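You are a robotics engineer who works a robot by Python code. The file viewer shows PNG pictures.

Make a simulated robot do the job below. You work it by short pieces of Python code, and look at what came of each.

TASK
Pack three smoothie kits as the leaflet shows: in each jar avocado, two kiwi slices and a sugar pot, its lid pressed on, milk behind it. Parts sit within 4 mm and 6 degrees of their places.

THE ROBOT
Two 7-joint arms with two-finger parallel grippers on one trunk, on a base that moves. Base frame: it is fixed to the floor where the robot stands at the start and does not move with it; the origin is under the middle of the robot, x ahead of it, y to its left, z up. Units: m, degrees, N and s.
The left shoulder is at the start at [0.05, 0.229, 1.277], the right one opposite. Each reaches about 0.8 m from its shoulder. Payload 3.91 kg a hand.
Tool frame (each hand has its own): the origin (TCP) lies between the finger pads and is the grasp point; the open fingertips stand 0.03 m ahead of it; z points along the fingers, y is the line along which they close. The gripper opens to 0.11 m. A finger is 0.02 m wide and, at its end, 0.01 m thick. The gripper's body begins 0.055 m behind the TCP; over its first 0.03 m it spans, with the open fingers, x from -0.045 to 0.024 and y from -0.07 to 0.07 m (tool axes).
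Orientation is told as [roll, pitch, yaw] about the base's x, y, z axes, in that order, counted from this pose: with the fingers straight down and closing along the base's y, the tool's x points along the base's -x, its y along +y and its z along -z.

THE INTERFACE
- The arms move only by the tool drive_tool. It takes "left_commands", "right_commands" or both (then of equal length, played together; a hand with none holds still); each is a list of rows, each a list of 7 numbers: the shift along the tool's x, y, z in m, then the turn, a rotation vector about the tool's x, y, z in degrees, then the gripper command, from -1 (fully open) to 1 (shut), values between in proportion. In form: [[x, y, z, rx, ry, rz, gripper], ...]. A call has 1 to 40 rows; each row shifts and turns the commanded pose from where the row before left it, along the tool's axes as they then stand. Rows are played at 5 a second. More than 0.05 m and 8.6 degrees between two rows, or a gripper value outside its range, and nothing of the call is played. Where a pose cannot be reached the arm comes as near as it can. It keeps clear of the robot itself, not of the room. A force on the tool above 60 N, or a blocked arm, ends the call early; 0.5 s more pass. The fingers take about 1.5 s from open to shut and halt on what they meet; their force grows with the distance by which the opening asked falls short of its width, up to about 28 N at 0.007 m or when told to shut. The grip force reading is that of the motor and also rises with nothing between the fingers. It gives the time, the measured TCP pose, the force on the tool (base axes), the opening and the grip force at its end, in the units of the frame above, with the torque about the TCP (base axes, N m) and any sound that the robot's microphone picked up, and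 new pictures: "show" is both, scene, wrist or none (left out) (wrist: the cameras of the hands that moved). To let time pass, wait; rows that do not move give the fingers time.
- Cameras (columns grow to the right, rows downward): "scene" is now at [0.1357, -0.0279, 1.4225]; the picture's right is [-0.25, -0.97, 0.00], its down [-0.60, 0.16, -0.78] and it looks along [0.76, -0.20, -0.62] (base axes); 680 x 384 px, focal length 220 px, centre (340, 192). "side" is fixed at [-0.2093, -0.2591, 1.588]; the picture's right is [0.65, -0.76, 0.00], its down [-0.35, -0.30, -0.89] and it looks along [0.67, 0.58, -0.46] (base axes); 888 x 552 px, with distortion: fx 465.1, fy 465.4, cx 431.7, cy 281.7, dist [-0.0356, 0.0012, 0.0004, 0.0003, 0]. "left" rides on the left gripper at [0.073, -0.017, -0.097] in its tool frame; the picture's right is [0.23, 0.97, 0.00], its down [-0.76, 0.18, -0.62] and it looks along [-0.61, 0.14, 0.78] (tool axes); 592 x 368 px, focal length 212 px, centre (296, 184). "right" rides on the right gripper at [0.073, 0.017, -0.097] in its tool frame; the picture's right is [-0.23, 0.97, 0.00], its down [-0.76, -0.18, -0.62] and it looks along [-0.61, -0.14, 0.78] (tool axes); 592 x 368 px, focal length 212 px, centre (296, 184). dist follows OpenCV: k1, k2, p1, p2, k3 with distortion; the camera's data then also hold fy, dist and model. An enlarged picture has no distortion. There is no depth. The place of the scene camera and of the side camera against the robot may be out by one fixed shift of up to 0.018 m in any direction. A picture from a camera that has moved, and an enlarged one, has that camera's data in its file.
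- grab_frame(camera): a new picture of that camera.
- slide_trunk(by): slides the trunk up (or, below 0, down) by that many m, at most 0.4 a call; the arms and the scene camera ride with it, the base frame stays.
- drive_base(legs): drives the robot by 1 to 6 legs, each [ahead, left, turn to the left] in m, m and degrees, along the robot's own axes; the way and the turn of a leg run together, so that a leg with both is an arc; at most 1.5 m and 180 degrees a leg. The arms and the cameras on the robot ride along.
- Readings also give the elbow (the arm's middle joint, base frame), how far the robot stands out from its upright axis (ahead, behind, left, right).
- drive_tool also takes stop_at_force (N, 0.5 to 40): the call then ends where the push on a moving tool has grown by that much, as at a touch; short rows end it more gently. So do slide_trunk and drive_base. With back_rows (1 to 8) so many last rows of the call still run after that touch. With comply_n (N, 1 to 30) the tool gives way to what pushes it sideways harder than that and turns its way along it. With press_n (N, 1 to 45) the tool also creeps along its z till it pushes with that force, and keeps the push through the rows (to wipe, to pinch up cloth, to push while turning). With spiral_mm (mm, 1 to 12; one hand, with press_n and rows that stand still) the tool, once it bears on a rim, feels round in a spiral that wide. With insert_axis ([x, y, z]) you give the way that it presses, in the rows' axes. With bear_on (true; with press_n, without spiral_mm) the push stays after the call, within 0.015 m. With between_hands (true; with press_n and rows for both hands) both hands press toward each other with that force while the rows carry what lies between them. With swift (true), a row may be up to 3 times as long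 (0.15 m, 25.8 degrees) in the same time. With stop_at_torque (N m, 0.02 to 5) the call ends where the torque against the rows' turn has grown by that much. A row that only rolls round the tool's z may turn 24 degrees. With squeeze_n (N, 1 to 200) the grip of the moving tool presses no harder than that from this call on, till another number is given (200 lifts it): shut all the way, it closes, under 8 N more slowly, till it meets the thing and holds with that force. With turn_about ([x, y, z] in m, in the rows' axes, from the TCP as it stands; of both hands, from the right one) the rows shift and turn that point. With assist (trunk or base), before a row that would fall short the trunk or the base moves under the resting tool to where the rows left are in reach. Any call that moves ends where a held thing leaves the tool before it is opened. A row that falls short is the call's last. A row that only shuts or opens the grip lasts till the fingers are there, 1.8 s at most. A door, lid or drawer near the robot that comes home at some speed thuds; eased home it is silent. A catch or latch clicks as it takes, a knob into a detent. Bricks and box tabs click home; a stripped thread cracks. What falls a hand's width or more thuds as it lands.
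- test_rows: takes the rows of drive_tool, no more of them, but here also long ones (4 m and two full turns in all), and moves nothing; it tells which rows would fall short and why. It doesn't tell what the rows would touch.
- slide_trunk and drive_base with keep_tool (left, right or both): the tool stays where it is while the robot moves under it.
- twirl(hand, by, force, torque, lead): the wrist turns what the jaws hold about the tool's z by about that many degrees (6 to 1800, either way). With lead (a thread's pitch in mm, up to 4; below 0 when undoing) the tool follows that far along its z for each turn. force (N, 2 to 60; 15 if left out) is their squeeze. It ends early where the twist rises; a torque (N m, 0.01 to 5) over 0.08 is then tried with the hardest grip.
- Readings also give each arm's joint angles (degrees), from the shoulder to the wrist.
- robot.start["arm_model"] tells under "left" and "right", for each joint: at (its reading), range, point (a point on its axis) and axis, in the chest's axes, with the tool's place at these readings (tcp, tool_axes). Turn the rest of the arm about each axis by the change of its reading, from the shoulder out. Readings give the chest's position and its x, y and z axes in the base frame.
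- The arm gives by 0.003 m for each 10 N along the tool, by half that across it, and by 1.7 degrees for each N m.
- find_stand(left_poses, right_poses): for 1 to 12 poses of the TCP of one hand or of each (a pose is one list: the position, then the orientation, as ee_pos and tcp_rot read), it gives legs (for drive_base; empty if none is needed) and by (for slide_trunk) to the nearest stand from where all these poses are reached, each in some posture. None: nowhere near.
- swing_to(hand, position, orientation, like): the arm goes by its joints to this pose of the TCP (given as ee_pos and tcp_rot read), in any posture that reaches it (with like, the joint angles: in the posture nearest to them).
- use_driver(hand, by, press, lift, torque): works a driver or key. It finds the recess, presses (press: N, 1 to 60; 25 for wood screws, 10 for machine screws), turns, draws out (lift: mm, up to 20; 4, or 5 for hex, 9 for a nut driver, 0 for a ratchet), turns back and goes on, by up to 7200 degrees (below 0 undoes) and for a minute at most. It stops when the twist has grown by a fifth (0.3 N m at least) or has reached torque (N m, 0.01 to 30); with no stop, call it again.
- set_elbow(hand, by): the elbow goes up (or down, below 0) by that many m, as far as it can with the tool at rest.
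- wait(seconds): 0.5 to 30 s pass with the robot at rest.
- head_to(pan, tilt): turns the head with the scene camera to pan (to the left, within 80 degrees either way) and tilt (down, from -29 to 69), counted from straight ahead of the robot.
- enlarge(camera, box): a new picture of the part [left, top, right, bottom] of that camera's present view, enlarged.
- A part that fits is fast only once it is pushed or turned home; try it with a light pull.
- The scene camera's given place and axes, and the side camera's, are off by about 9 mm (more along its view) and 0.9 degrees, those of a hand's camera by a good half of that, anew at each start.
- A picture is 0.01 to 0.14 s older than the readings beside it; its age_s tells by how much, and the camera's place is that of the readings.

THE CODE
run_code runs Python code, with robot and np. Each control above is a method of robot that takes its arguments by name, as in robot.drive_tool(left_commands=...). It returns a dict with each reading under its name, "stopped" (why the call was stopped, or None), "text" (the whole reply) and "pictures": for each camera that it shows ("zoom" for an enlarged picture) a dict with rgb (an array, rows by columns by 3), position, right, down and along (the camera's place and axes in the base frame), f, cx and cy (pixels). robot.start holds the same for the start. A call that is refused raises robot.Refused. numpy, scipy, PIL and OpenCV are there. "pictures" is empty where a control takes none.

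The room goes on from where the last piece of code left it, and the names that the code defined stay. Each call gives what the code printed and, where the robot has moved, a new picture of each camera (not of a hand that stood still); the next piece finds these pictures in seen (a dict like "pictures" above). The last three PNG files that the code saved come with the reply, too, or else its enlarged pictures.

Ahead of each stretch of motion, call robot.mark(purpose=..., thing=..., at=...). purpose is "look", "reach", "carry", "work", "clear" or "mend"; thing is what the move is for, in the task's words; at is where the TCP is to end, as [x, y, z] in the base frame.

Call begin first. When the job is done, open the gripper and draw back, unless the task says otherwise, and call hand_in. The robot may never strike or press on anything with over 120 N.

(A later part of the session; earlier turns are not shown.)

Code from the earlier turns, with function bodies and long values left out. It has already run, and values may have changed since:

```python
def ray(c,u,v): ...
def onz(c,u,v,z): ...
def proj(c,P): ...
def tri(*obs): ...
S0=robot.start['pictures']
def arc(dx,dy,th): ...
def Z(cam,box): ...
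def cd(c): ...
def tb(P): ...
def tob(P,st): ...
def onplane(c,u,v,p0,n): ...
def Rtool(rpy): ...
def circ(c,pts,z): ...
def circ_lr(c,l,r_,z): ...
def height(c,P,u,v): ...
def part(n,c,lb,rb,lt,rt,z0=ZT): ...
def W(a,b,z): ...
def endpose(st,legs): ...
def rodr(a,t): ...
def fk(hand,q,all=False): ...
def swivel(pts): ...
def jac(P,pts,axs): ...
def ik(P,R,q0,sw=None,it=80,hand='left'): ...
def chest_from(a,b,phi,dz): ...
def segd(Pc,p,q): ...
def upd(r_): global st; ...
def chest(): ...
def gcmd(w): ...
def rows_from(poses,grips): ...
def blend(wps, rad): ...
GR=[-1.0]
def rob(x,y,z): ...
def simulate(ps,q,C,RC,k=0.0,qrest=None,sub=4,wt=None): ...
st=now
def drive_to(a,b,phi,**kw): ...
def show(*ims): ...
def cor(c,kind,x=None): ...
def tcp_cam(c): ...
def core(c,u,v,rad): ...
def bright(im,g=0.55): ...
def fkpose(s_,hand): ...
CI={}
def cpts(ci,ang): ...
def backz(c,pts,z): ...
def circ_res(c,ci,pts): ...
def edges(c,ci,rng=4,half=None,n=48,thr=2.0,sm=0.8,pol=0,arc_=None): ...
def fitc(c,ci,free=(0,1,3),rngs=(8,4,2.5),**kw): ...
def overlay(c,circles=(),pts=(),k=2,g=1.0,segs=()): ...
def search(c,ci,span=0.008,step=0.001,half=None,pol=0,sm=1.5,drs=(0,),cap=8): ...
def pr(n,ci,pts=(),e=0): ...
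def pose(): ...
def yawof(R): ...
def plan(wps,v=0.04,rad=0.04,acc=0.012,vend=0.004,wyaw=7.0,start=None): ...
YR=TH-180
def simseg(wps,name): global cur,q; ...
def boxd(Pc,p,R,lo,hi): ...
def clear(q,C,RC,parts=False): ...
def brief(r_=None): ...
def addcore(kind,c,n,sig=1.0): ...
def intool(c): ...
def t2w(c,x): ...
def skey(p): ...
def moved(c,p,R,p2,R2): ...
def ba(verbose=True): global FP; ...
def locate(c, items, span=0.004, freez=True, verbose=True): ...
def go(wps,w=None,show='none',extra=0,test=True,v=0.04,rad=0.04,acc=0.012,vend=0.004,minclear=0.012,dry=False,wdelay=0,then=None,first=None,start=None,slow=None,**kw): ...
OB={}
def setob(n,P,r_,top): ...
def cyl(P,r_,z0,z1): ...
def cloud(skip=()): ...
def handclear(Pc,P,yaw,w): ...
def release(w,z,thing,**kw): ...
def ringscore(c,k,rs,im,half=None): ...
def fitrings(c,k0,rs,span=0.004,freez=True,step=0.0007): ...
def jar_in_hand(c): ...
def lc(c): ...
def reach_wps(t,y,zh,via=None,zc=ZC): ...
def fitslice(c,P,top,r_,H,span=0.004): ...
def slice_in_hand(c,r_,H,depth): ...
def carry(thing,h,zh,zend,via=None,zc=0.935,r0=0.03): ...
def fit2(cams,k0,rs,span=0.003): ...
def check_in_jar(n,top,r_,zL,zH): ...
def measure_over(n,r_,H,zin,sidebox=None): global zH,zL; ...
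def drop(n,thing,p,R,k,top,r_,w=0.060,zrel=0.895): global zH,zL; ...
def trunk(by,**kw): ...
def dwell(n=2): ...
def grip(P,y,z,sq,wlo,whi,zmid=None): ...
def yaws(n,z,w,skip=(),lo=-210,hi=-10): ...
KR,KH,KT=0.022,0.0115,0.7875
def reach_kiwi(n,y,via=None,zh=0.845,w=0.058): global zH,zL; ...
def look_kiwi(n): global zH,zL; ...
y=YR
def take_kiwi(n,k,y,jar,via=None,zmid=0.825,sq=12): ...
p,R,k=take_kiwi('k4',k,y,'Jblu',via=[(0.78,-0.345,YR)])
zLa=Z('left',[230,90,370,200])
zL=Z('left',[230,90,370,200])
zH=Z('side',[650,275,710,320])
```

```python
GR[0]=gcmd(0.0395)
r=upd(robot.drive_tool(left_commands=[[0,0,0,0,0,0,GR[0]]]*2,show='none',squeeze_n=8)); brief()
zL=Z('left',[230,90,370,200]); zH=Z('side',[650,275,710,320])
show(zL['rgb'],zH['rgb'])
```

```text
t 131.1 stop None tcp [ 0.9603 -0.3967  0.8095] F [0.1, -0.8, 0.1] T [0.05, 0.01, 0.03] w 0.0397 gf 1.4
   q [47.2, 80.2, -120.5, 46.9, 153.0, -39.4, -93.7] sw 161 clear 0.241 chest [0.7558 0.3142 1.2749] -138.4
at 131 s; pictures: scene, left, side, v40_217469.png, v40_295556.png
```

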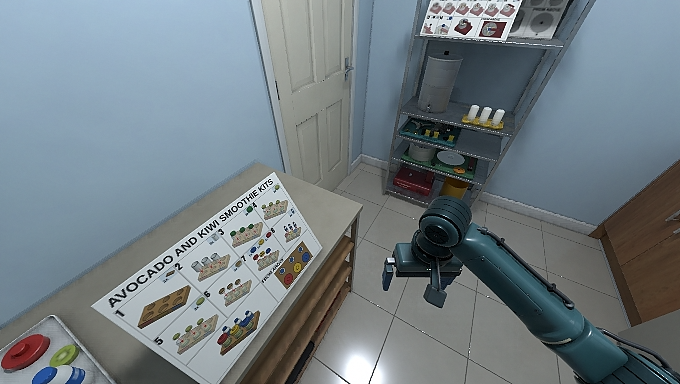

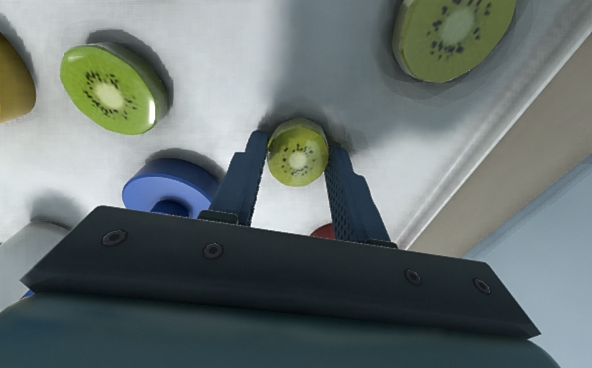

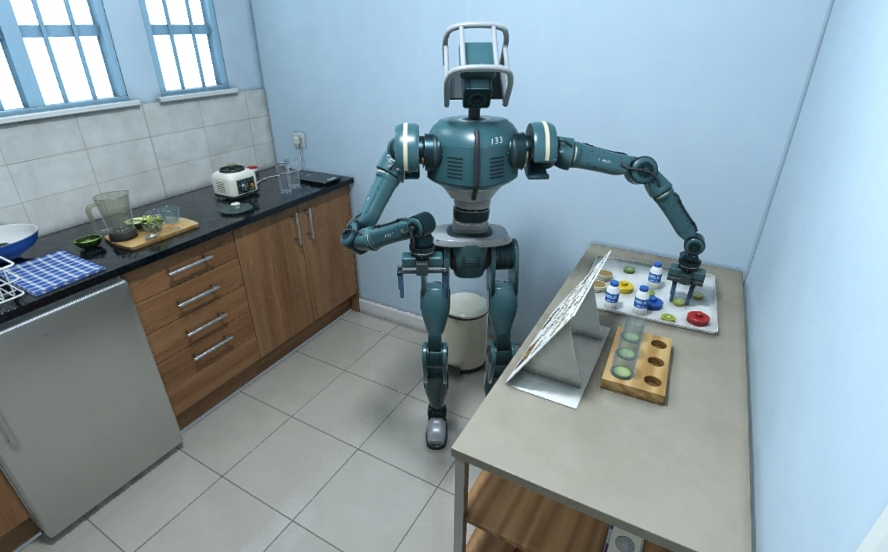

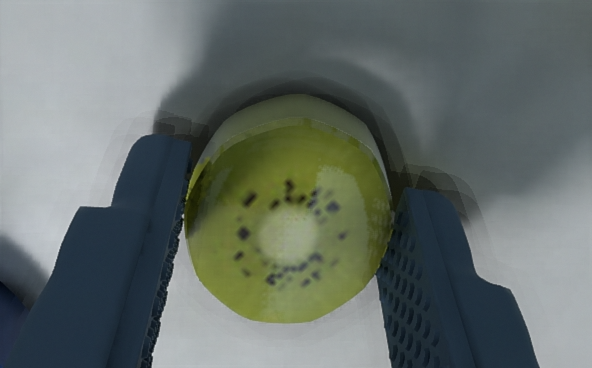

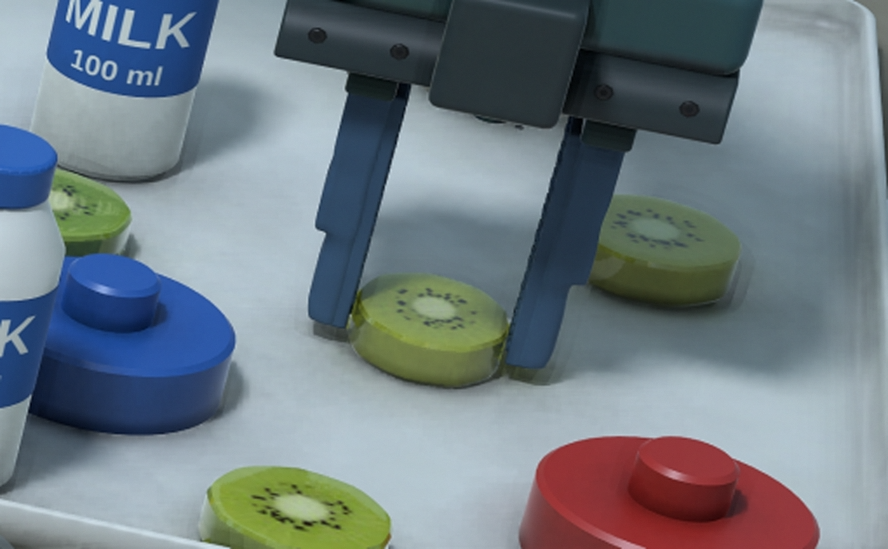

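```python
GR[0]=1.0
r=upd(robot.drive_tool(left_commands=[[0,0,0,0,0,0,1.0]]*2,show='none',squeeze_n=5)); brief()
assert st['left_finger_force']>2 and 0.035<st['left_grip_width']<0.042
del OB['k4']
carry('kiwi slice',CI['Jblu'],0.906,0.895,via=[(0.78,-0.345,YR)],zc=0.933)
p,R,k=measure_over('Jblu',0.0212,KH,-0.021)
```

```text
t 132.0 stop None tcp [ 0.9603 -0.3968  0.8095] F [0.9, -0.2, -1.1] T [-0.02, 0.02, -0.01] w 0.0383 gf 4.0
   q [47.2, 80.2, -120.5, 46.9, 153.0, -39.4, -93.7] sw 161 clear 0.241 chest [0.7558 0.3142 1.2749] -138.4
sim end [ 72.  36. -90.  46.  87. -72. -20.] sw 95 min clear 0.043 row 18 part 5
t 136.7 stop None tcp [ 0.434  -0.2927  0.9079] F [-1.1, 1.4, 0.5] T [0.0, -0.02, 0.01] w 0.0382 gf 3.7
   q [69.4, 36.0, -84.2, 46.1, 82.3, -73.8, -19.6] sw 90 clear 0.045 chest [0.7565 0.3151 1.2737] -138.4
   rows 21 cam tcp [ 0.4338 -0.2931  0.9078] err(mm) [-0.6 -0.6  1.8] rpy [   0.12   -0.07 -168.49]
   seen [-0.4 -0.3  0. ] 48 0.22
   tcp [ 0.4339 -0.2931  0.9073] shift [ 0.1  0.  -0.5]
held top [ 0.4332 -0.2934  0.8837] in hand [ -0.7  -0.3 -23.6] from jar [-1.2 -0.9]
at 137 s; pictures: scene, left, side, v42_575818.png, v42_313868.png
```

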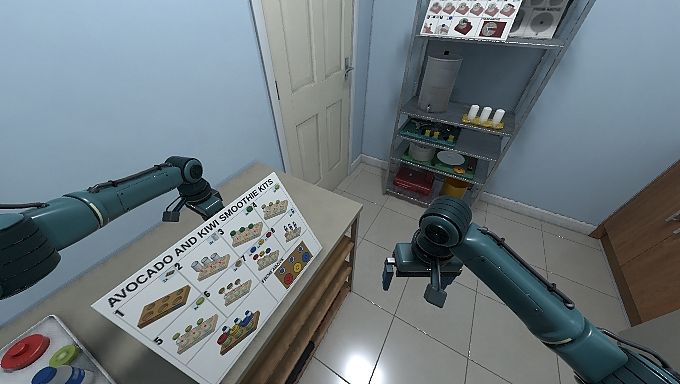

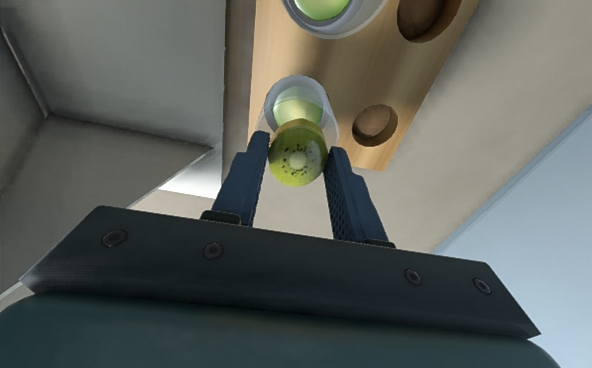

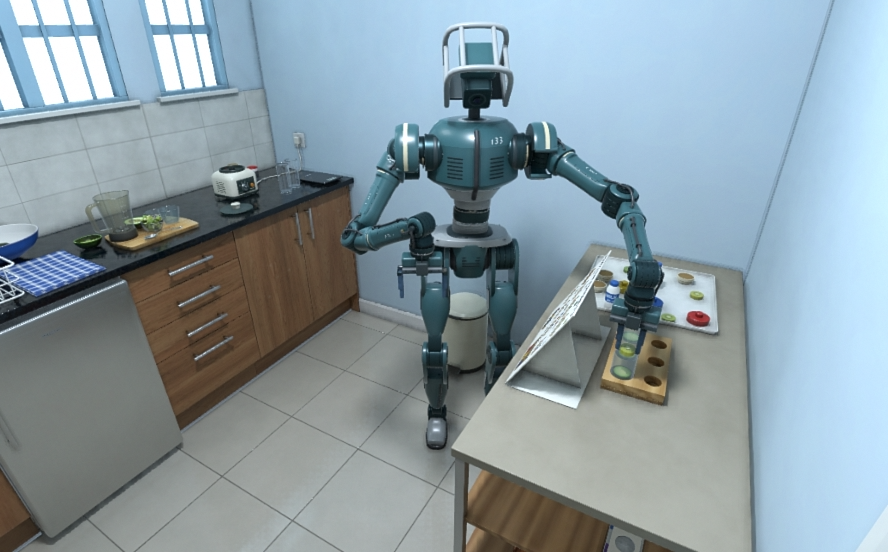

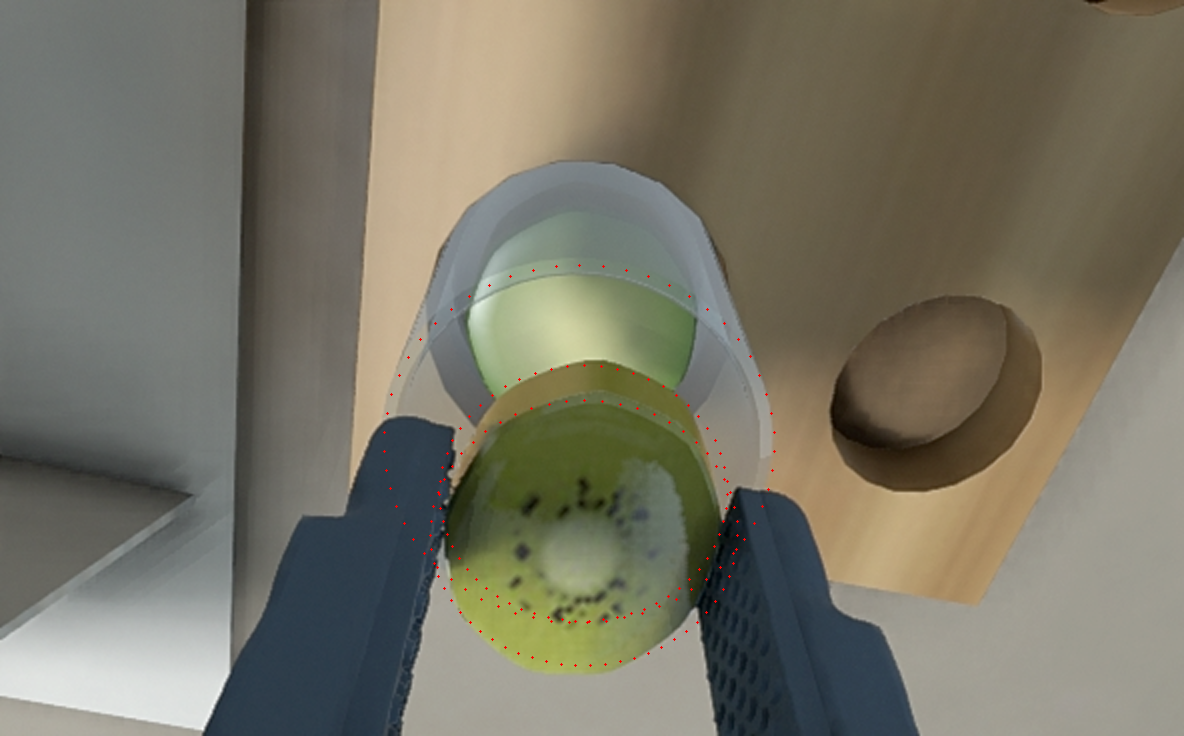

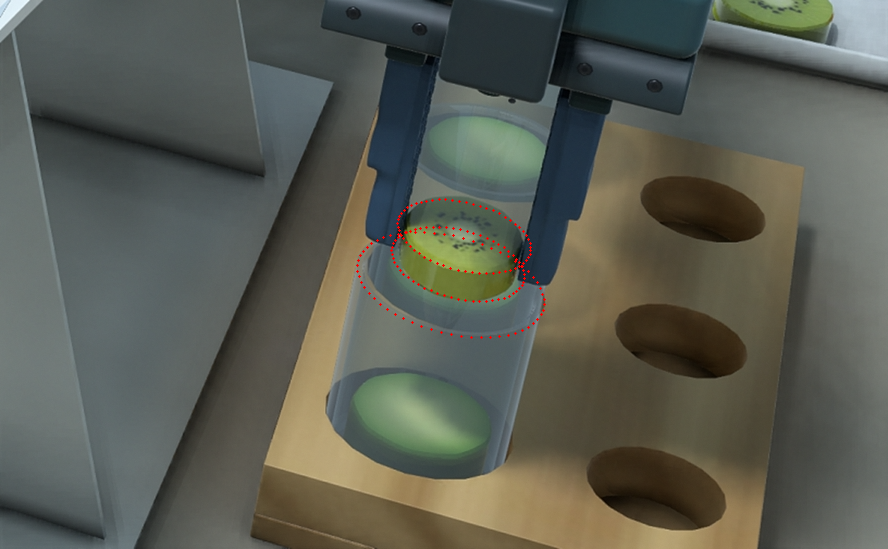

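```python
k=drop('Jblu','kiwi slice',p,R,k,0.8175,0.0215,w=0.058,zrel=0.8945)
```

```text
sim end [ 68.  35. -84.  44.  82. -73. -21.] sw 90 min clear 0.049 row 0 part 5
t 137.8 stop None tcp [ 0.4347 -0.2921  0.8945] F [-0.9, 0.2, 0.1] T [0.02, 0.0, 0.0] w 0.0382 gf 2.9
   q [68.1, 35.0, -84.0, 44.2, 82.2, -72.5, -20.9] sw 90 clear 0.051 chest [0.7565 0.3151 1.2737] -138.4
   rows 4 cam tcp [ 0.435  -0.2922  0.8937] err(mm) [-0.1  0.  -0.8] rpy [  -0.06   -0.05 -168.89]
released 0.0578 [0.2, -0.6, -0.1] None []
top in jar [ 0.4339 -0.2923  0.8202] off centre (mm) [-0.5  0.2]
at 139 s; pictures: scene, left, side, v44_298885.png, v44_584970.png
```

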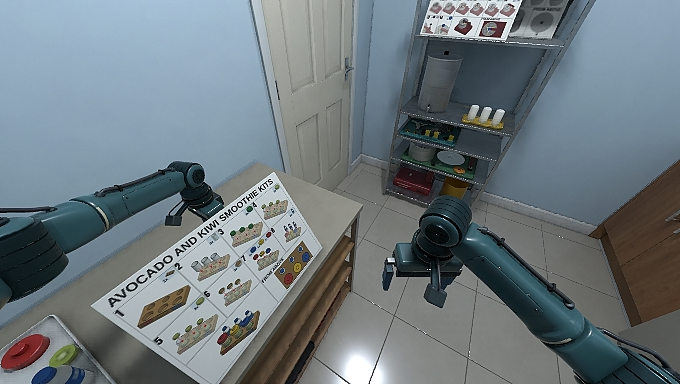

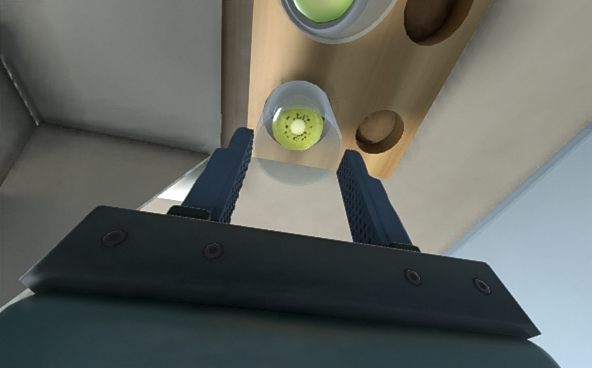

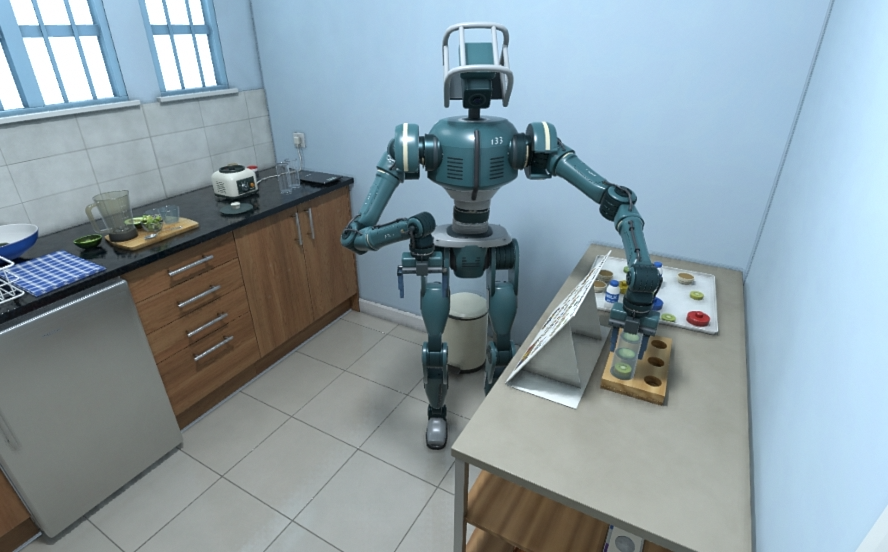

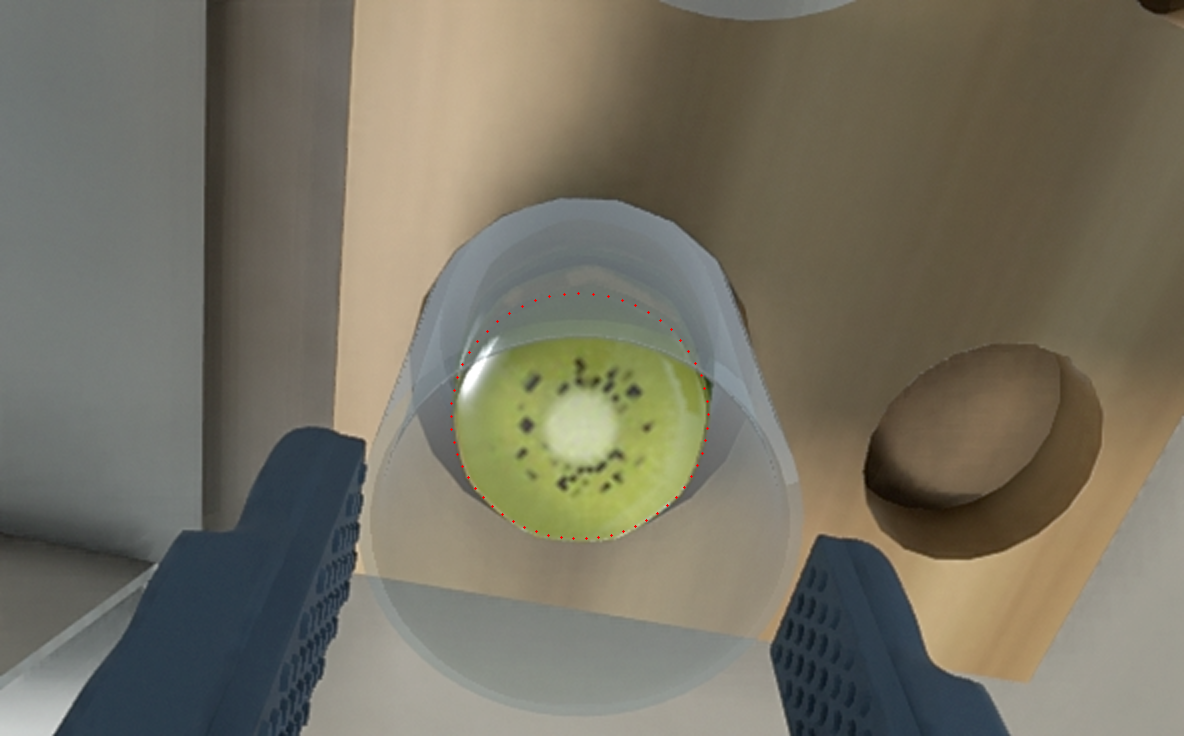

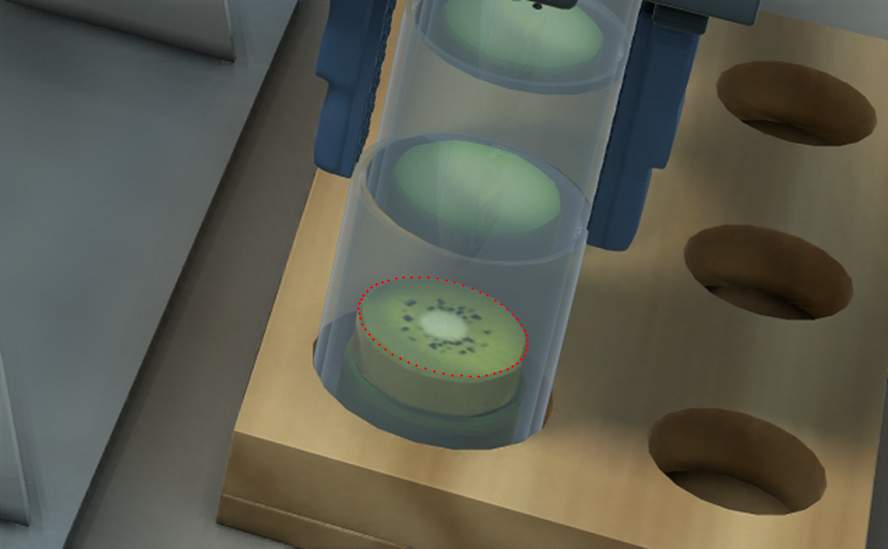

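```python
y=-167; k=reach_kiwi('k3',y,via=[(0.70,-0.33,YR)])
```

```text
sim end [ 49.  84. -95.  69. 106. -46. -50.] sw 129 min clear 0.044 row 1 part 5
t 142.4 stop None tcp [ 0.8275 -0.3744  0.8454] F [0.0, 0.5, -0.3] T [-0.03, 0.0, -0.02] w 0.0578 gf 0.0
   q [45.1, 84.4, -91.0, 69.6, 105.0, -46.3, -49.2] sw 128 clear 0.172 chest [0.7553 0.3139 1.2757] -138.4
   rows 17 cam tcp [ 0.8276 -0.3757  0.846 ] err(mm) [ 0.1 -0.6  1. ] rpy [  -0.12    0.07 -166.93]
slice [ 0.8265 -0.3758  0.7875] shift [-1.  -0.7  0. ]
at 142 s; pictures: scene, left, side, v45_117831.png, v45_484268.png
```

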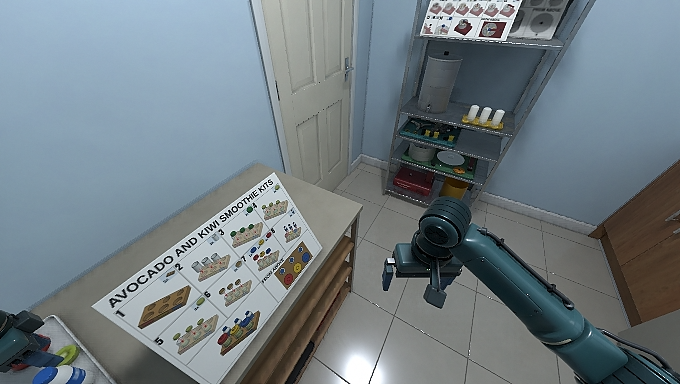

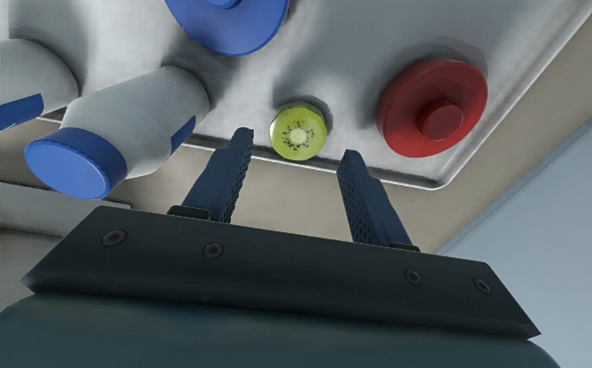

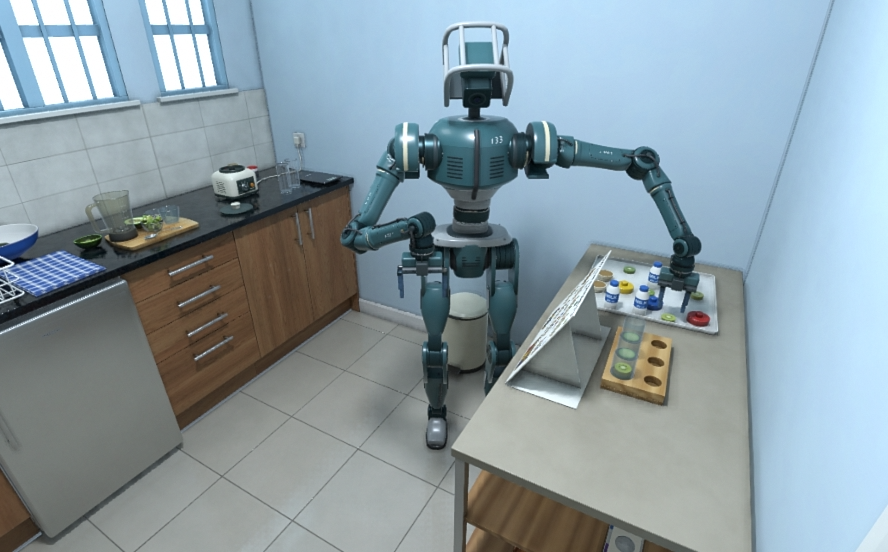

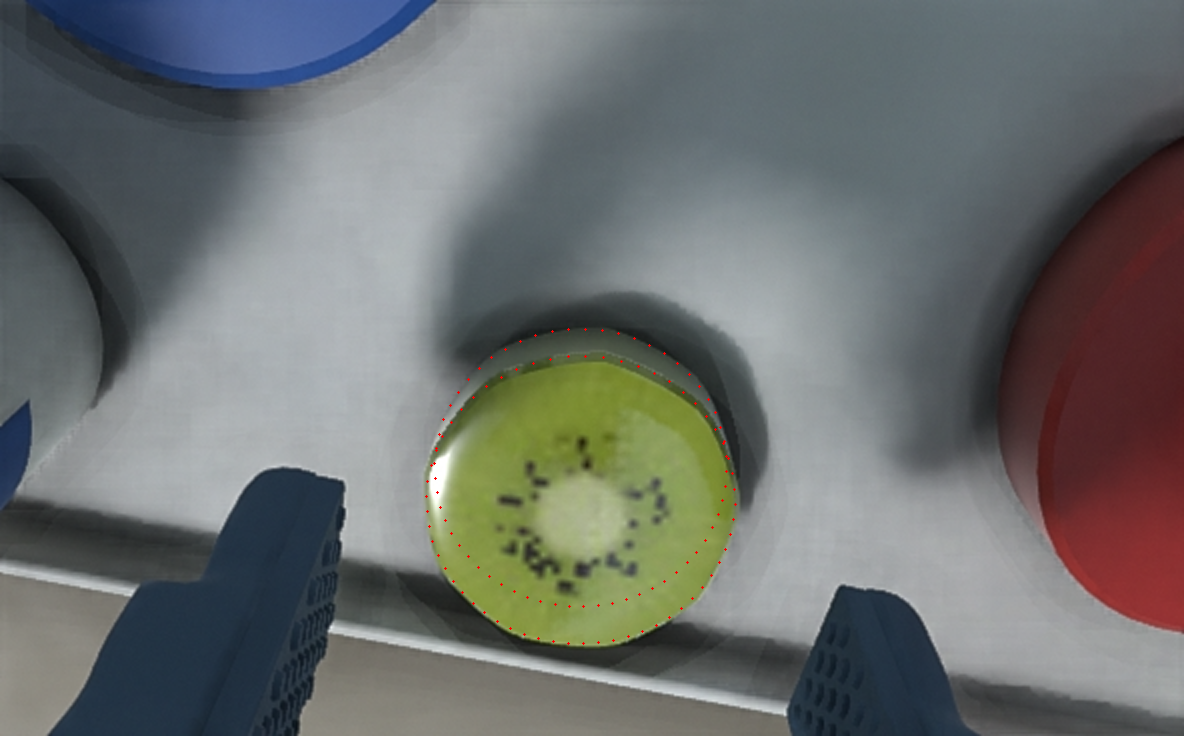

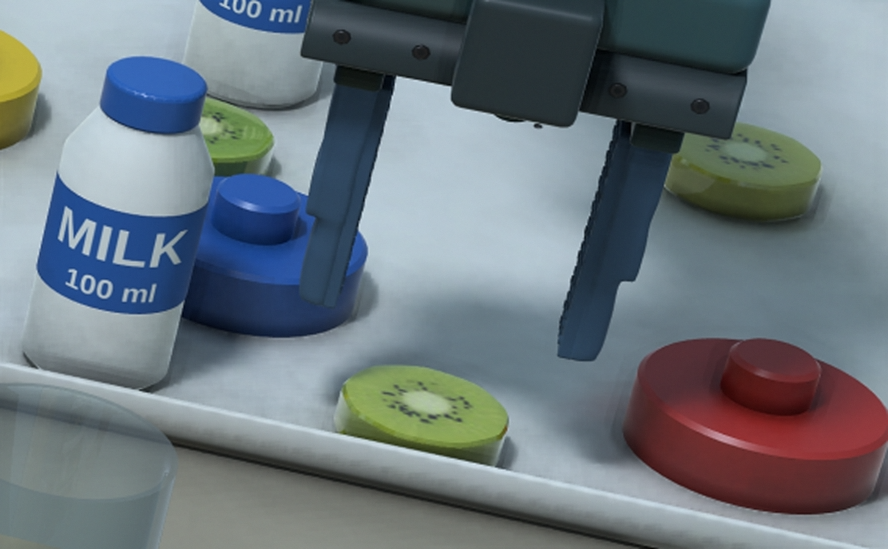

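```python
def take_kiwi(n,k,y,jar,via=None,zmid=0.825,sq=5,lift=None):
    go([[*k[:2],zmid,y],[*k[:2],0.8083,y]],rad=0.01,extra=1,then=0.0,squeeze_n=sq); dwell(2)
    if st['left_grip_width']>0.042: dwell(3)
    assert 0.035<st['left_grip_width']<0.042 and st['left_finger_force']>1.8
    del OB[n]; h=CI[jar]
    if lift is None: carry('kiwi slice',h,0.906,0.895,via=via,zc=0.933)
    else:
        robot.mark(purpose='carry',thing='kiwi slice',at=[float(h[0]),float(h[1]),0.895]); trunk(lift)
        go([[*W(0.78,-0.345,0.95),YR+10],[*h[:2],0.933,YR],[*h[:2],0.906,YR]],rad=[0.1,0.024])
    return measure_over(jar,0.0215,KH,-0.021)
p,R,k=take_kiwi('k3',k,y,'Jyel',via=[(0.70,-0.325,YR)])
```

```text
sim end [ 42.  79. -92.  62. 109. -43. -53.] sw 132 min clear 0.173 row 0 part 3
t 144.9 stop None tcp [ 0.8262 -0.3743  0.8091] F [-0.1, 0.3, 0.7] T [0.0, -0.03, -0.02] w 0.0434 gf 4.6
   q [49.3, 79.0, -101.2, 63.0, 111.4, -41.8, -53.3] sw 134 clear 0.174 chest [0.7562 0.3144 1.2725] -138.4
   rows 6 cam tcp [ 0.8281 -0.3761  0.8084] err(mm) [ 1.6 -0.3  0.1] rpy [  -0.17    0.06 -167.03]
held 0.0393 4.2
sim end [ 68.  56. -88.  72.  83. -70. -13.] sw 97 min clear 0.041 row 13 part 5
t 149.5 stop None tcp [ 0.5259 -0.2887  0.9066] F [-0.7, 0.4, -0.1] T [0.01, 0.0, 0.0] w 0.0392 gf 3.5
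   q [66.3, 55.5, -86.3, 72.5, 81.5, -70.7, -12.1] sw 95 clear 0.042 chest [0.7553 0.3147 1.274 ] -138.4
   rows 16 cam tcp [ 0.5253 -0.2892  0.9058] err(mm) [-1.1  0.8 -0.2] rpy [   0.3    -0.14 -168.61]
   seen [0.1 0.7 0. ] 48 0.14
   tcp [ 0.5252 -0.2898  0.9059] shift [-0.1 -0.6  0.1]
held top [ 0.5241 -0.2895  0.8838] in hand [ -1.1   0.3 -22.1] from jar [-2.3  0.5]
at 149 s; pictures: scene, left, side, v48_229044.png, v48_352007.png
```

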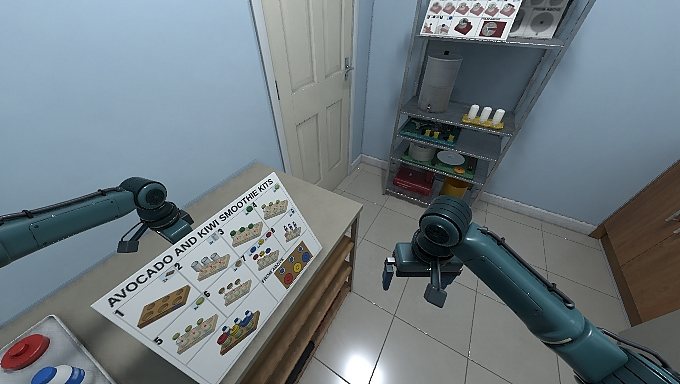

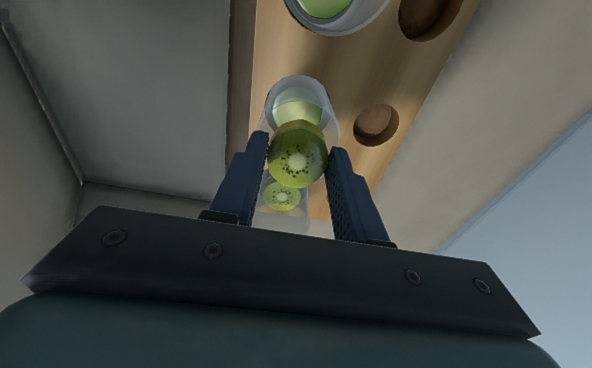

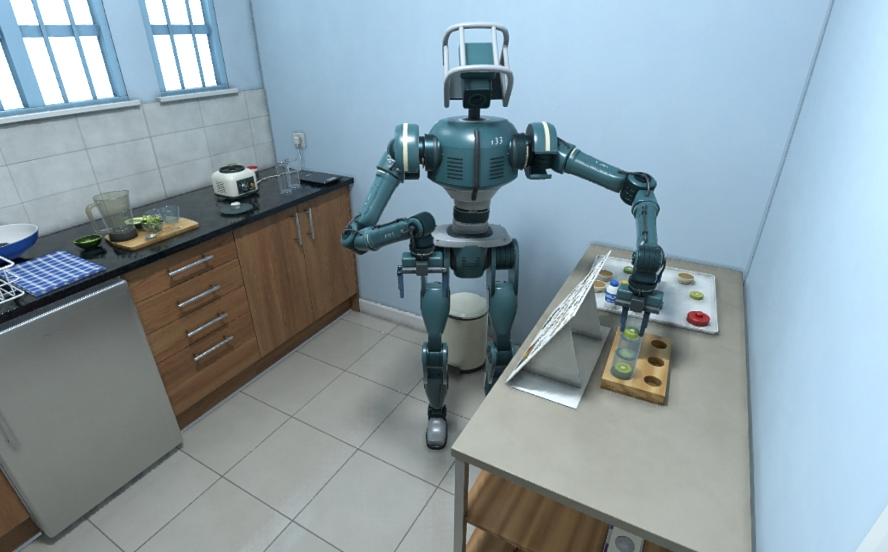

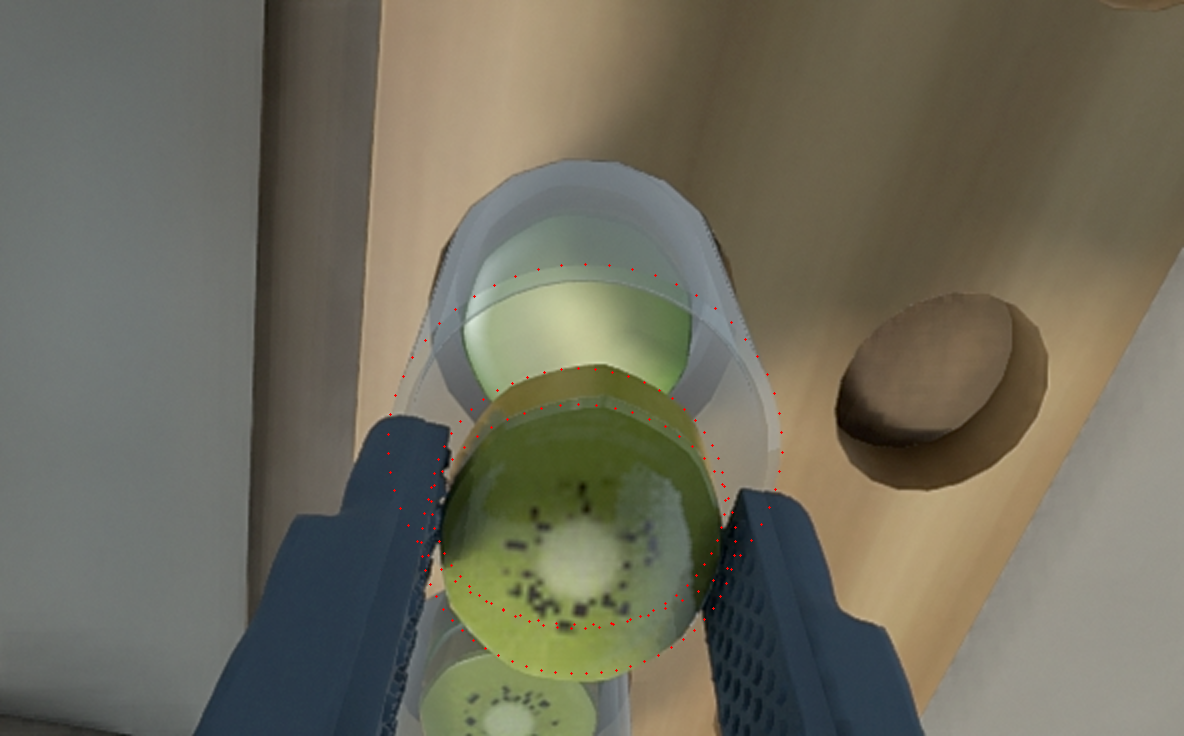

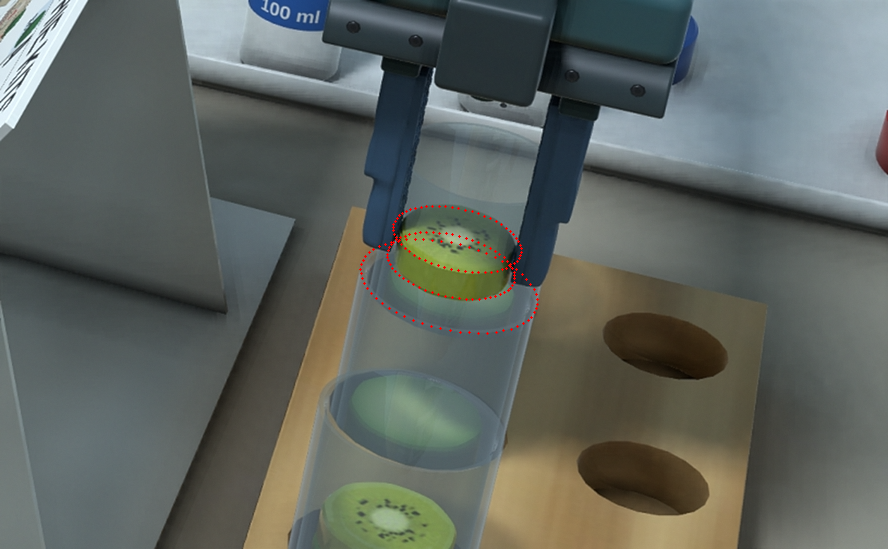

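```python
k=drop('Jyel','kiwi slice',p,R,k,0.819,0.0215,w=0.058,zrel=0.8945)
assert abs(k[2]-0.819)<0.003 and np.linalg.norm(k[:2]-CI['Jyel'][:2])<0.003
y=-165; k=reach_kiwi('k2',y,via=[(0.78,-0.305,YR)],zh=0.85,w=0.056)
```

```text
sim end [ 65.  55. -86.  71.  82. -69. -13.] sw 96 min clear 0.047 row 0 part 5
t 150.5 stop None tcp [ 0.5267 -0.2888  0.8949] F [0.0, -0.8, -0.6] T [0.0, 0.02, 0.0] w 0.0392 gf 2.9
   q [65.1, 54.7, -86.4, 70.9, 81.5, -69.8, -12.8] sw 96 clear 0.048 chest [0.7554 0.3147 1.274 ] -138.4
   rows 4 cam tcp [ 0.5273 -0.2906  0.8945] err(mm) [-0.1 -0.2  0. ] rpy [   0.03    0.26 -168.61]
released 0.058 [-0.7, -0.1, -0.9] None []
top in jar [ 0.5253 -0.2892  0.8202] off centre (mm) [-1.1  0.8]
sim end [  59.  104. -122.   85.  113.  -30.  -61.] sw 148 min clear 0.041 row 1 part 5
t 155.3 stop None tcp [ 0.9784 -0.2936  0.851 ] F [-1.1, 0.5, 0.5] T [-0.02, 0.01, 0.0] w 0.0561 gf 0.0
   q [58.9, 105.0, -121.5, 86.2, 112.5, -30.3, -61.0] sw 147 clear 0.242 chest [0.756  0.3149 1.2734] -138.4
   rows 18 cam tcp [ 0.979  -0.2932  0.85  ] err(mm) [0.9 0.4 0. ] rpy [   0.08   -0.28 -165.27]
slice [ 0.9781 -0.2926  0.7875] shift [0. 1. 0.]
at 155 s; pictures: scene, left, side, v50_29304.png, v51_166151.png, v51_128786.png
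```

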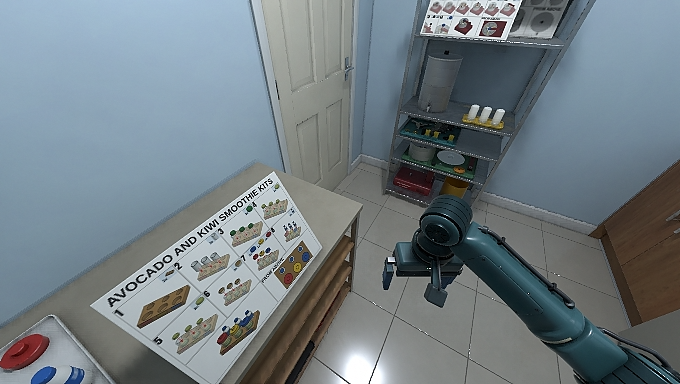

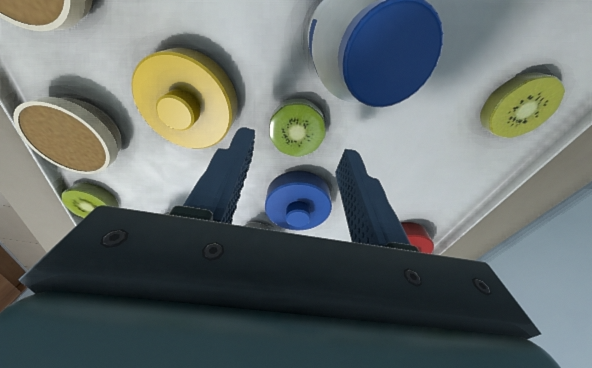

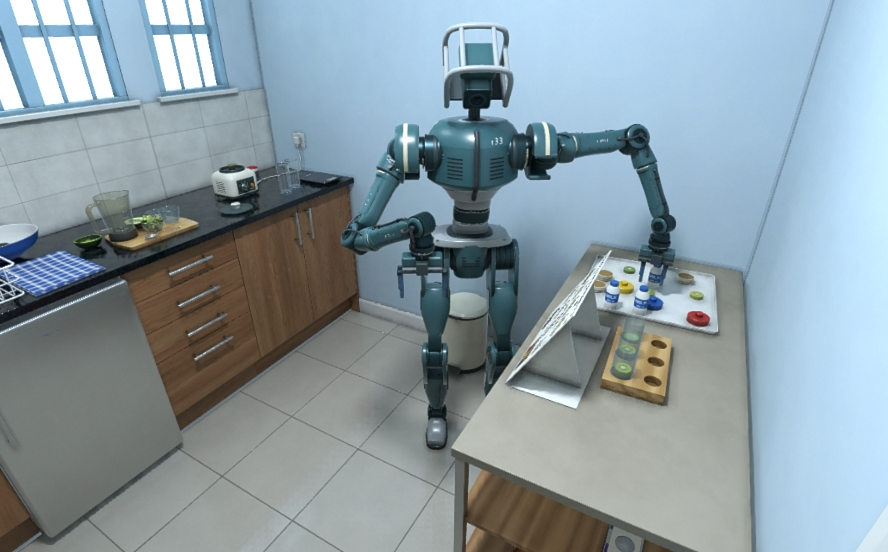

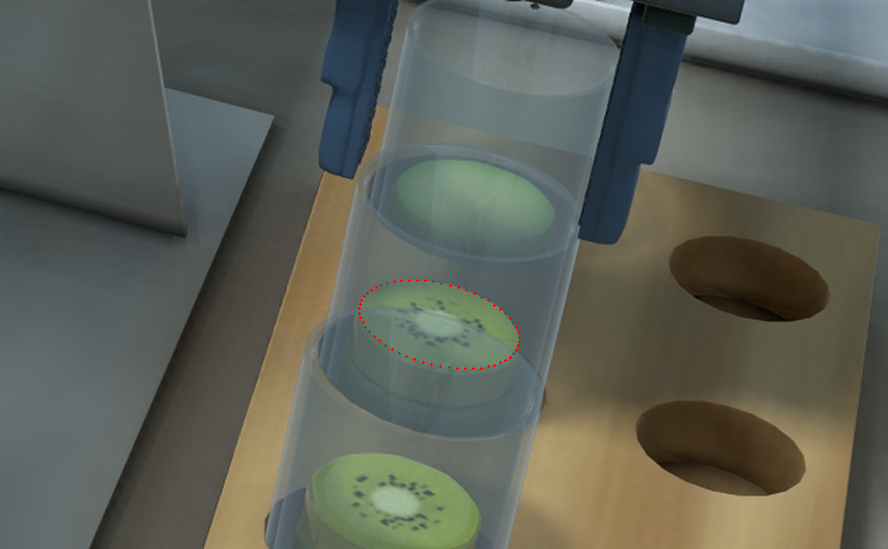

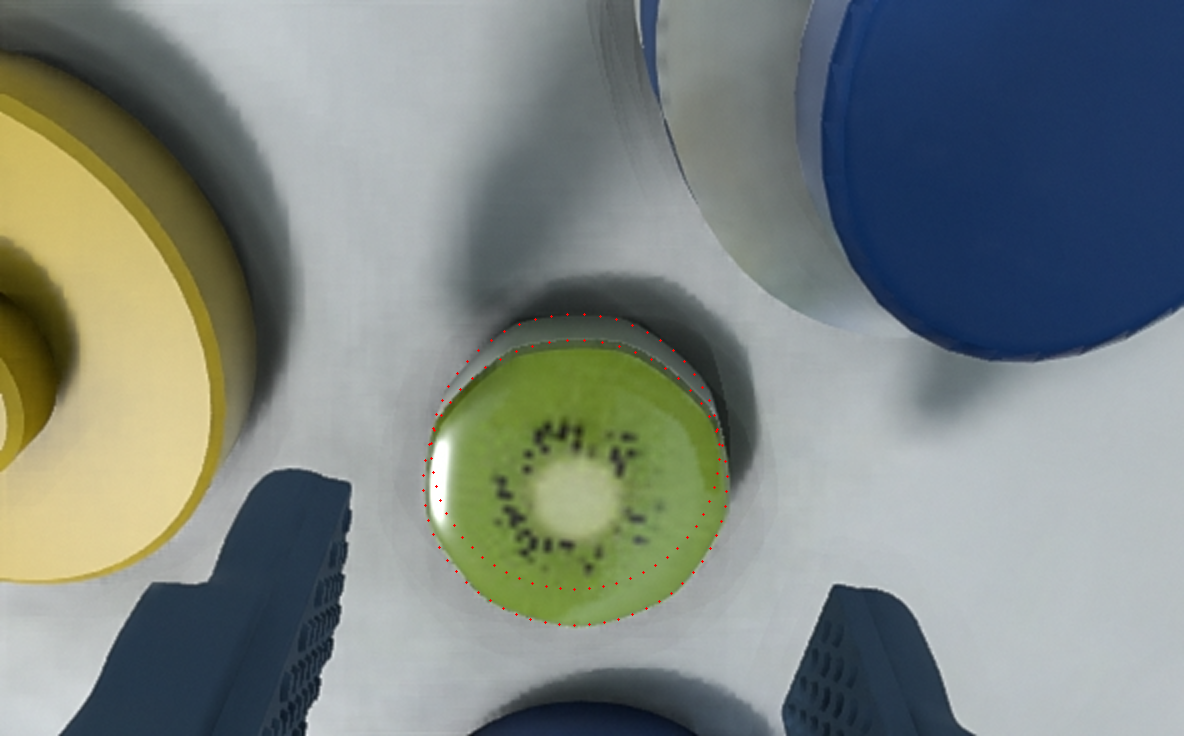

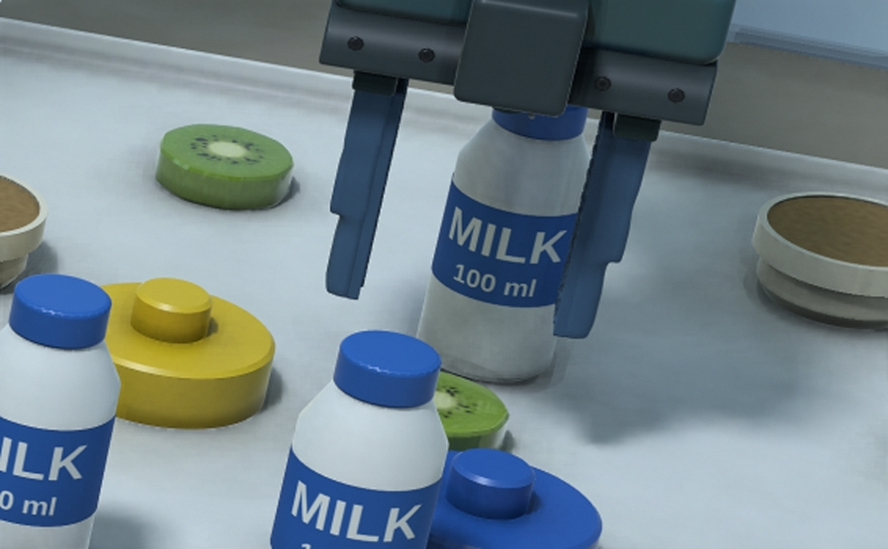

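```python
p,R,k=take_kiwi('k2',k,y,'Jred',via=[(0.78,-0.30,YR)])
```

```text
sim end [  61.   96. -133.   79.  126.  -23.  -69.] sw 158 min clear 0.242 row 0 part 3
t 158.3 stop None tcp [ 0.9781 -0.2925  0.8094] F [-0.3, 0.3, 0.0] T [0.0, -0.01, 0.01] w 0.0404 gf 3.1
   q [59.4, 95.5, -131.5, 79.0, 126.1, -22.8, -68.3] sw 158 clear 0.242 chest [0.7544 0.3137 1.2763] -138.4
   rows 6 cam tcp [ 0.9783 -0.2925  0.8098] err(mm) [0.2 0.1 1.5] rpy [  -0.15    0.14 -164.79]
held 0.0393 4.4
sim end [ 59.  71. -83.  88.  81. -67. -12.] sw 101 min clear 0.038 row 14 part 5
t 162.7 stop None tcp [ 0.6169 -0.2867  0.9072] F [0.8, -0.4, -0.9] T [0.02, 0.02, -0.02] w 0.0391 gf 3.2
   q [55.0, 70.8, -78.1, 87.6, 78.8, -68.5, -12.0] sw 98 clear 0.040 chest [0.7543 0.3137 1.2763] -138.4
   rows 17 cam tcp [ 0.6171 -0.2884  0.9057] err(mm) [-1.2 -0.9 -0.3] rpy [   0.3     0.18 -168.49]
   seen [-0.9 -0.4  0. ] 48 0.13
   tcp [ 0.618  -0.2881  0.9056] shift [ 0.9  0.3 -0.1]
held top [ 0.6163 -0.2882  0.8822] in hand [ -1.7  -0.1 -23.4] from jar [-2.  -0.7]
at 163 s; pictures: scene, left, side, v54_347106.png, v54_223965.png
```

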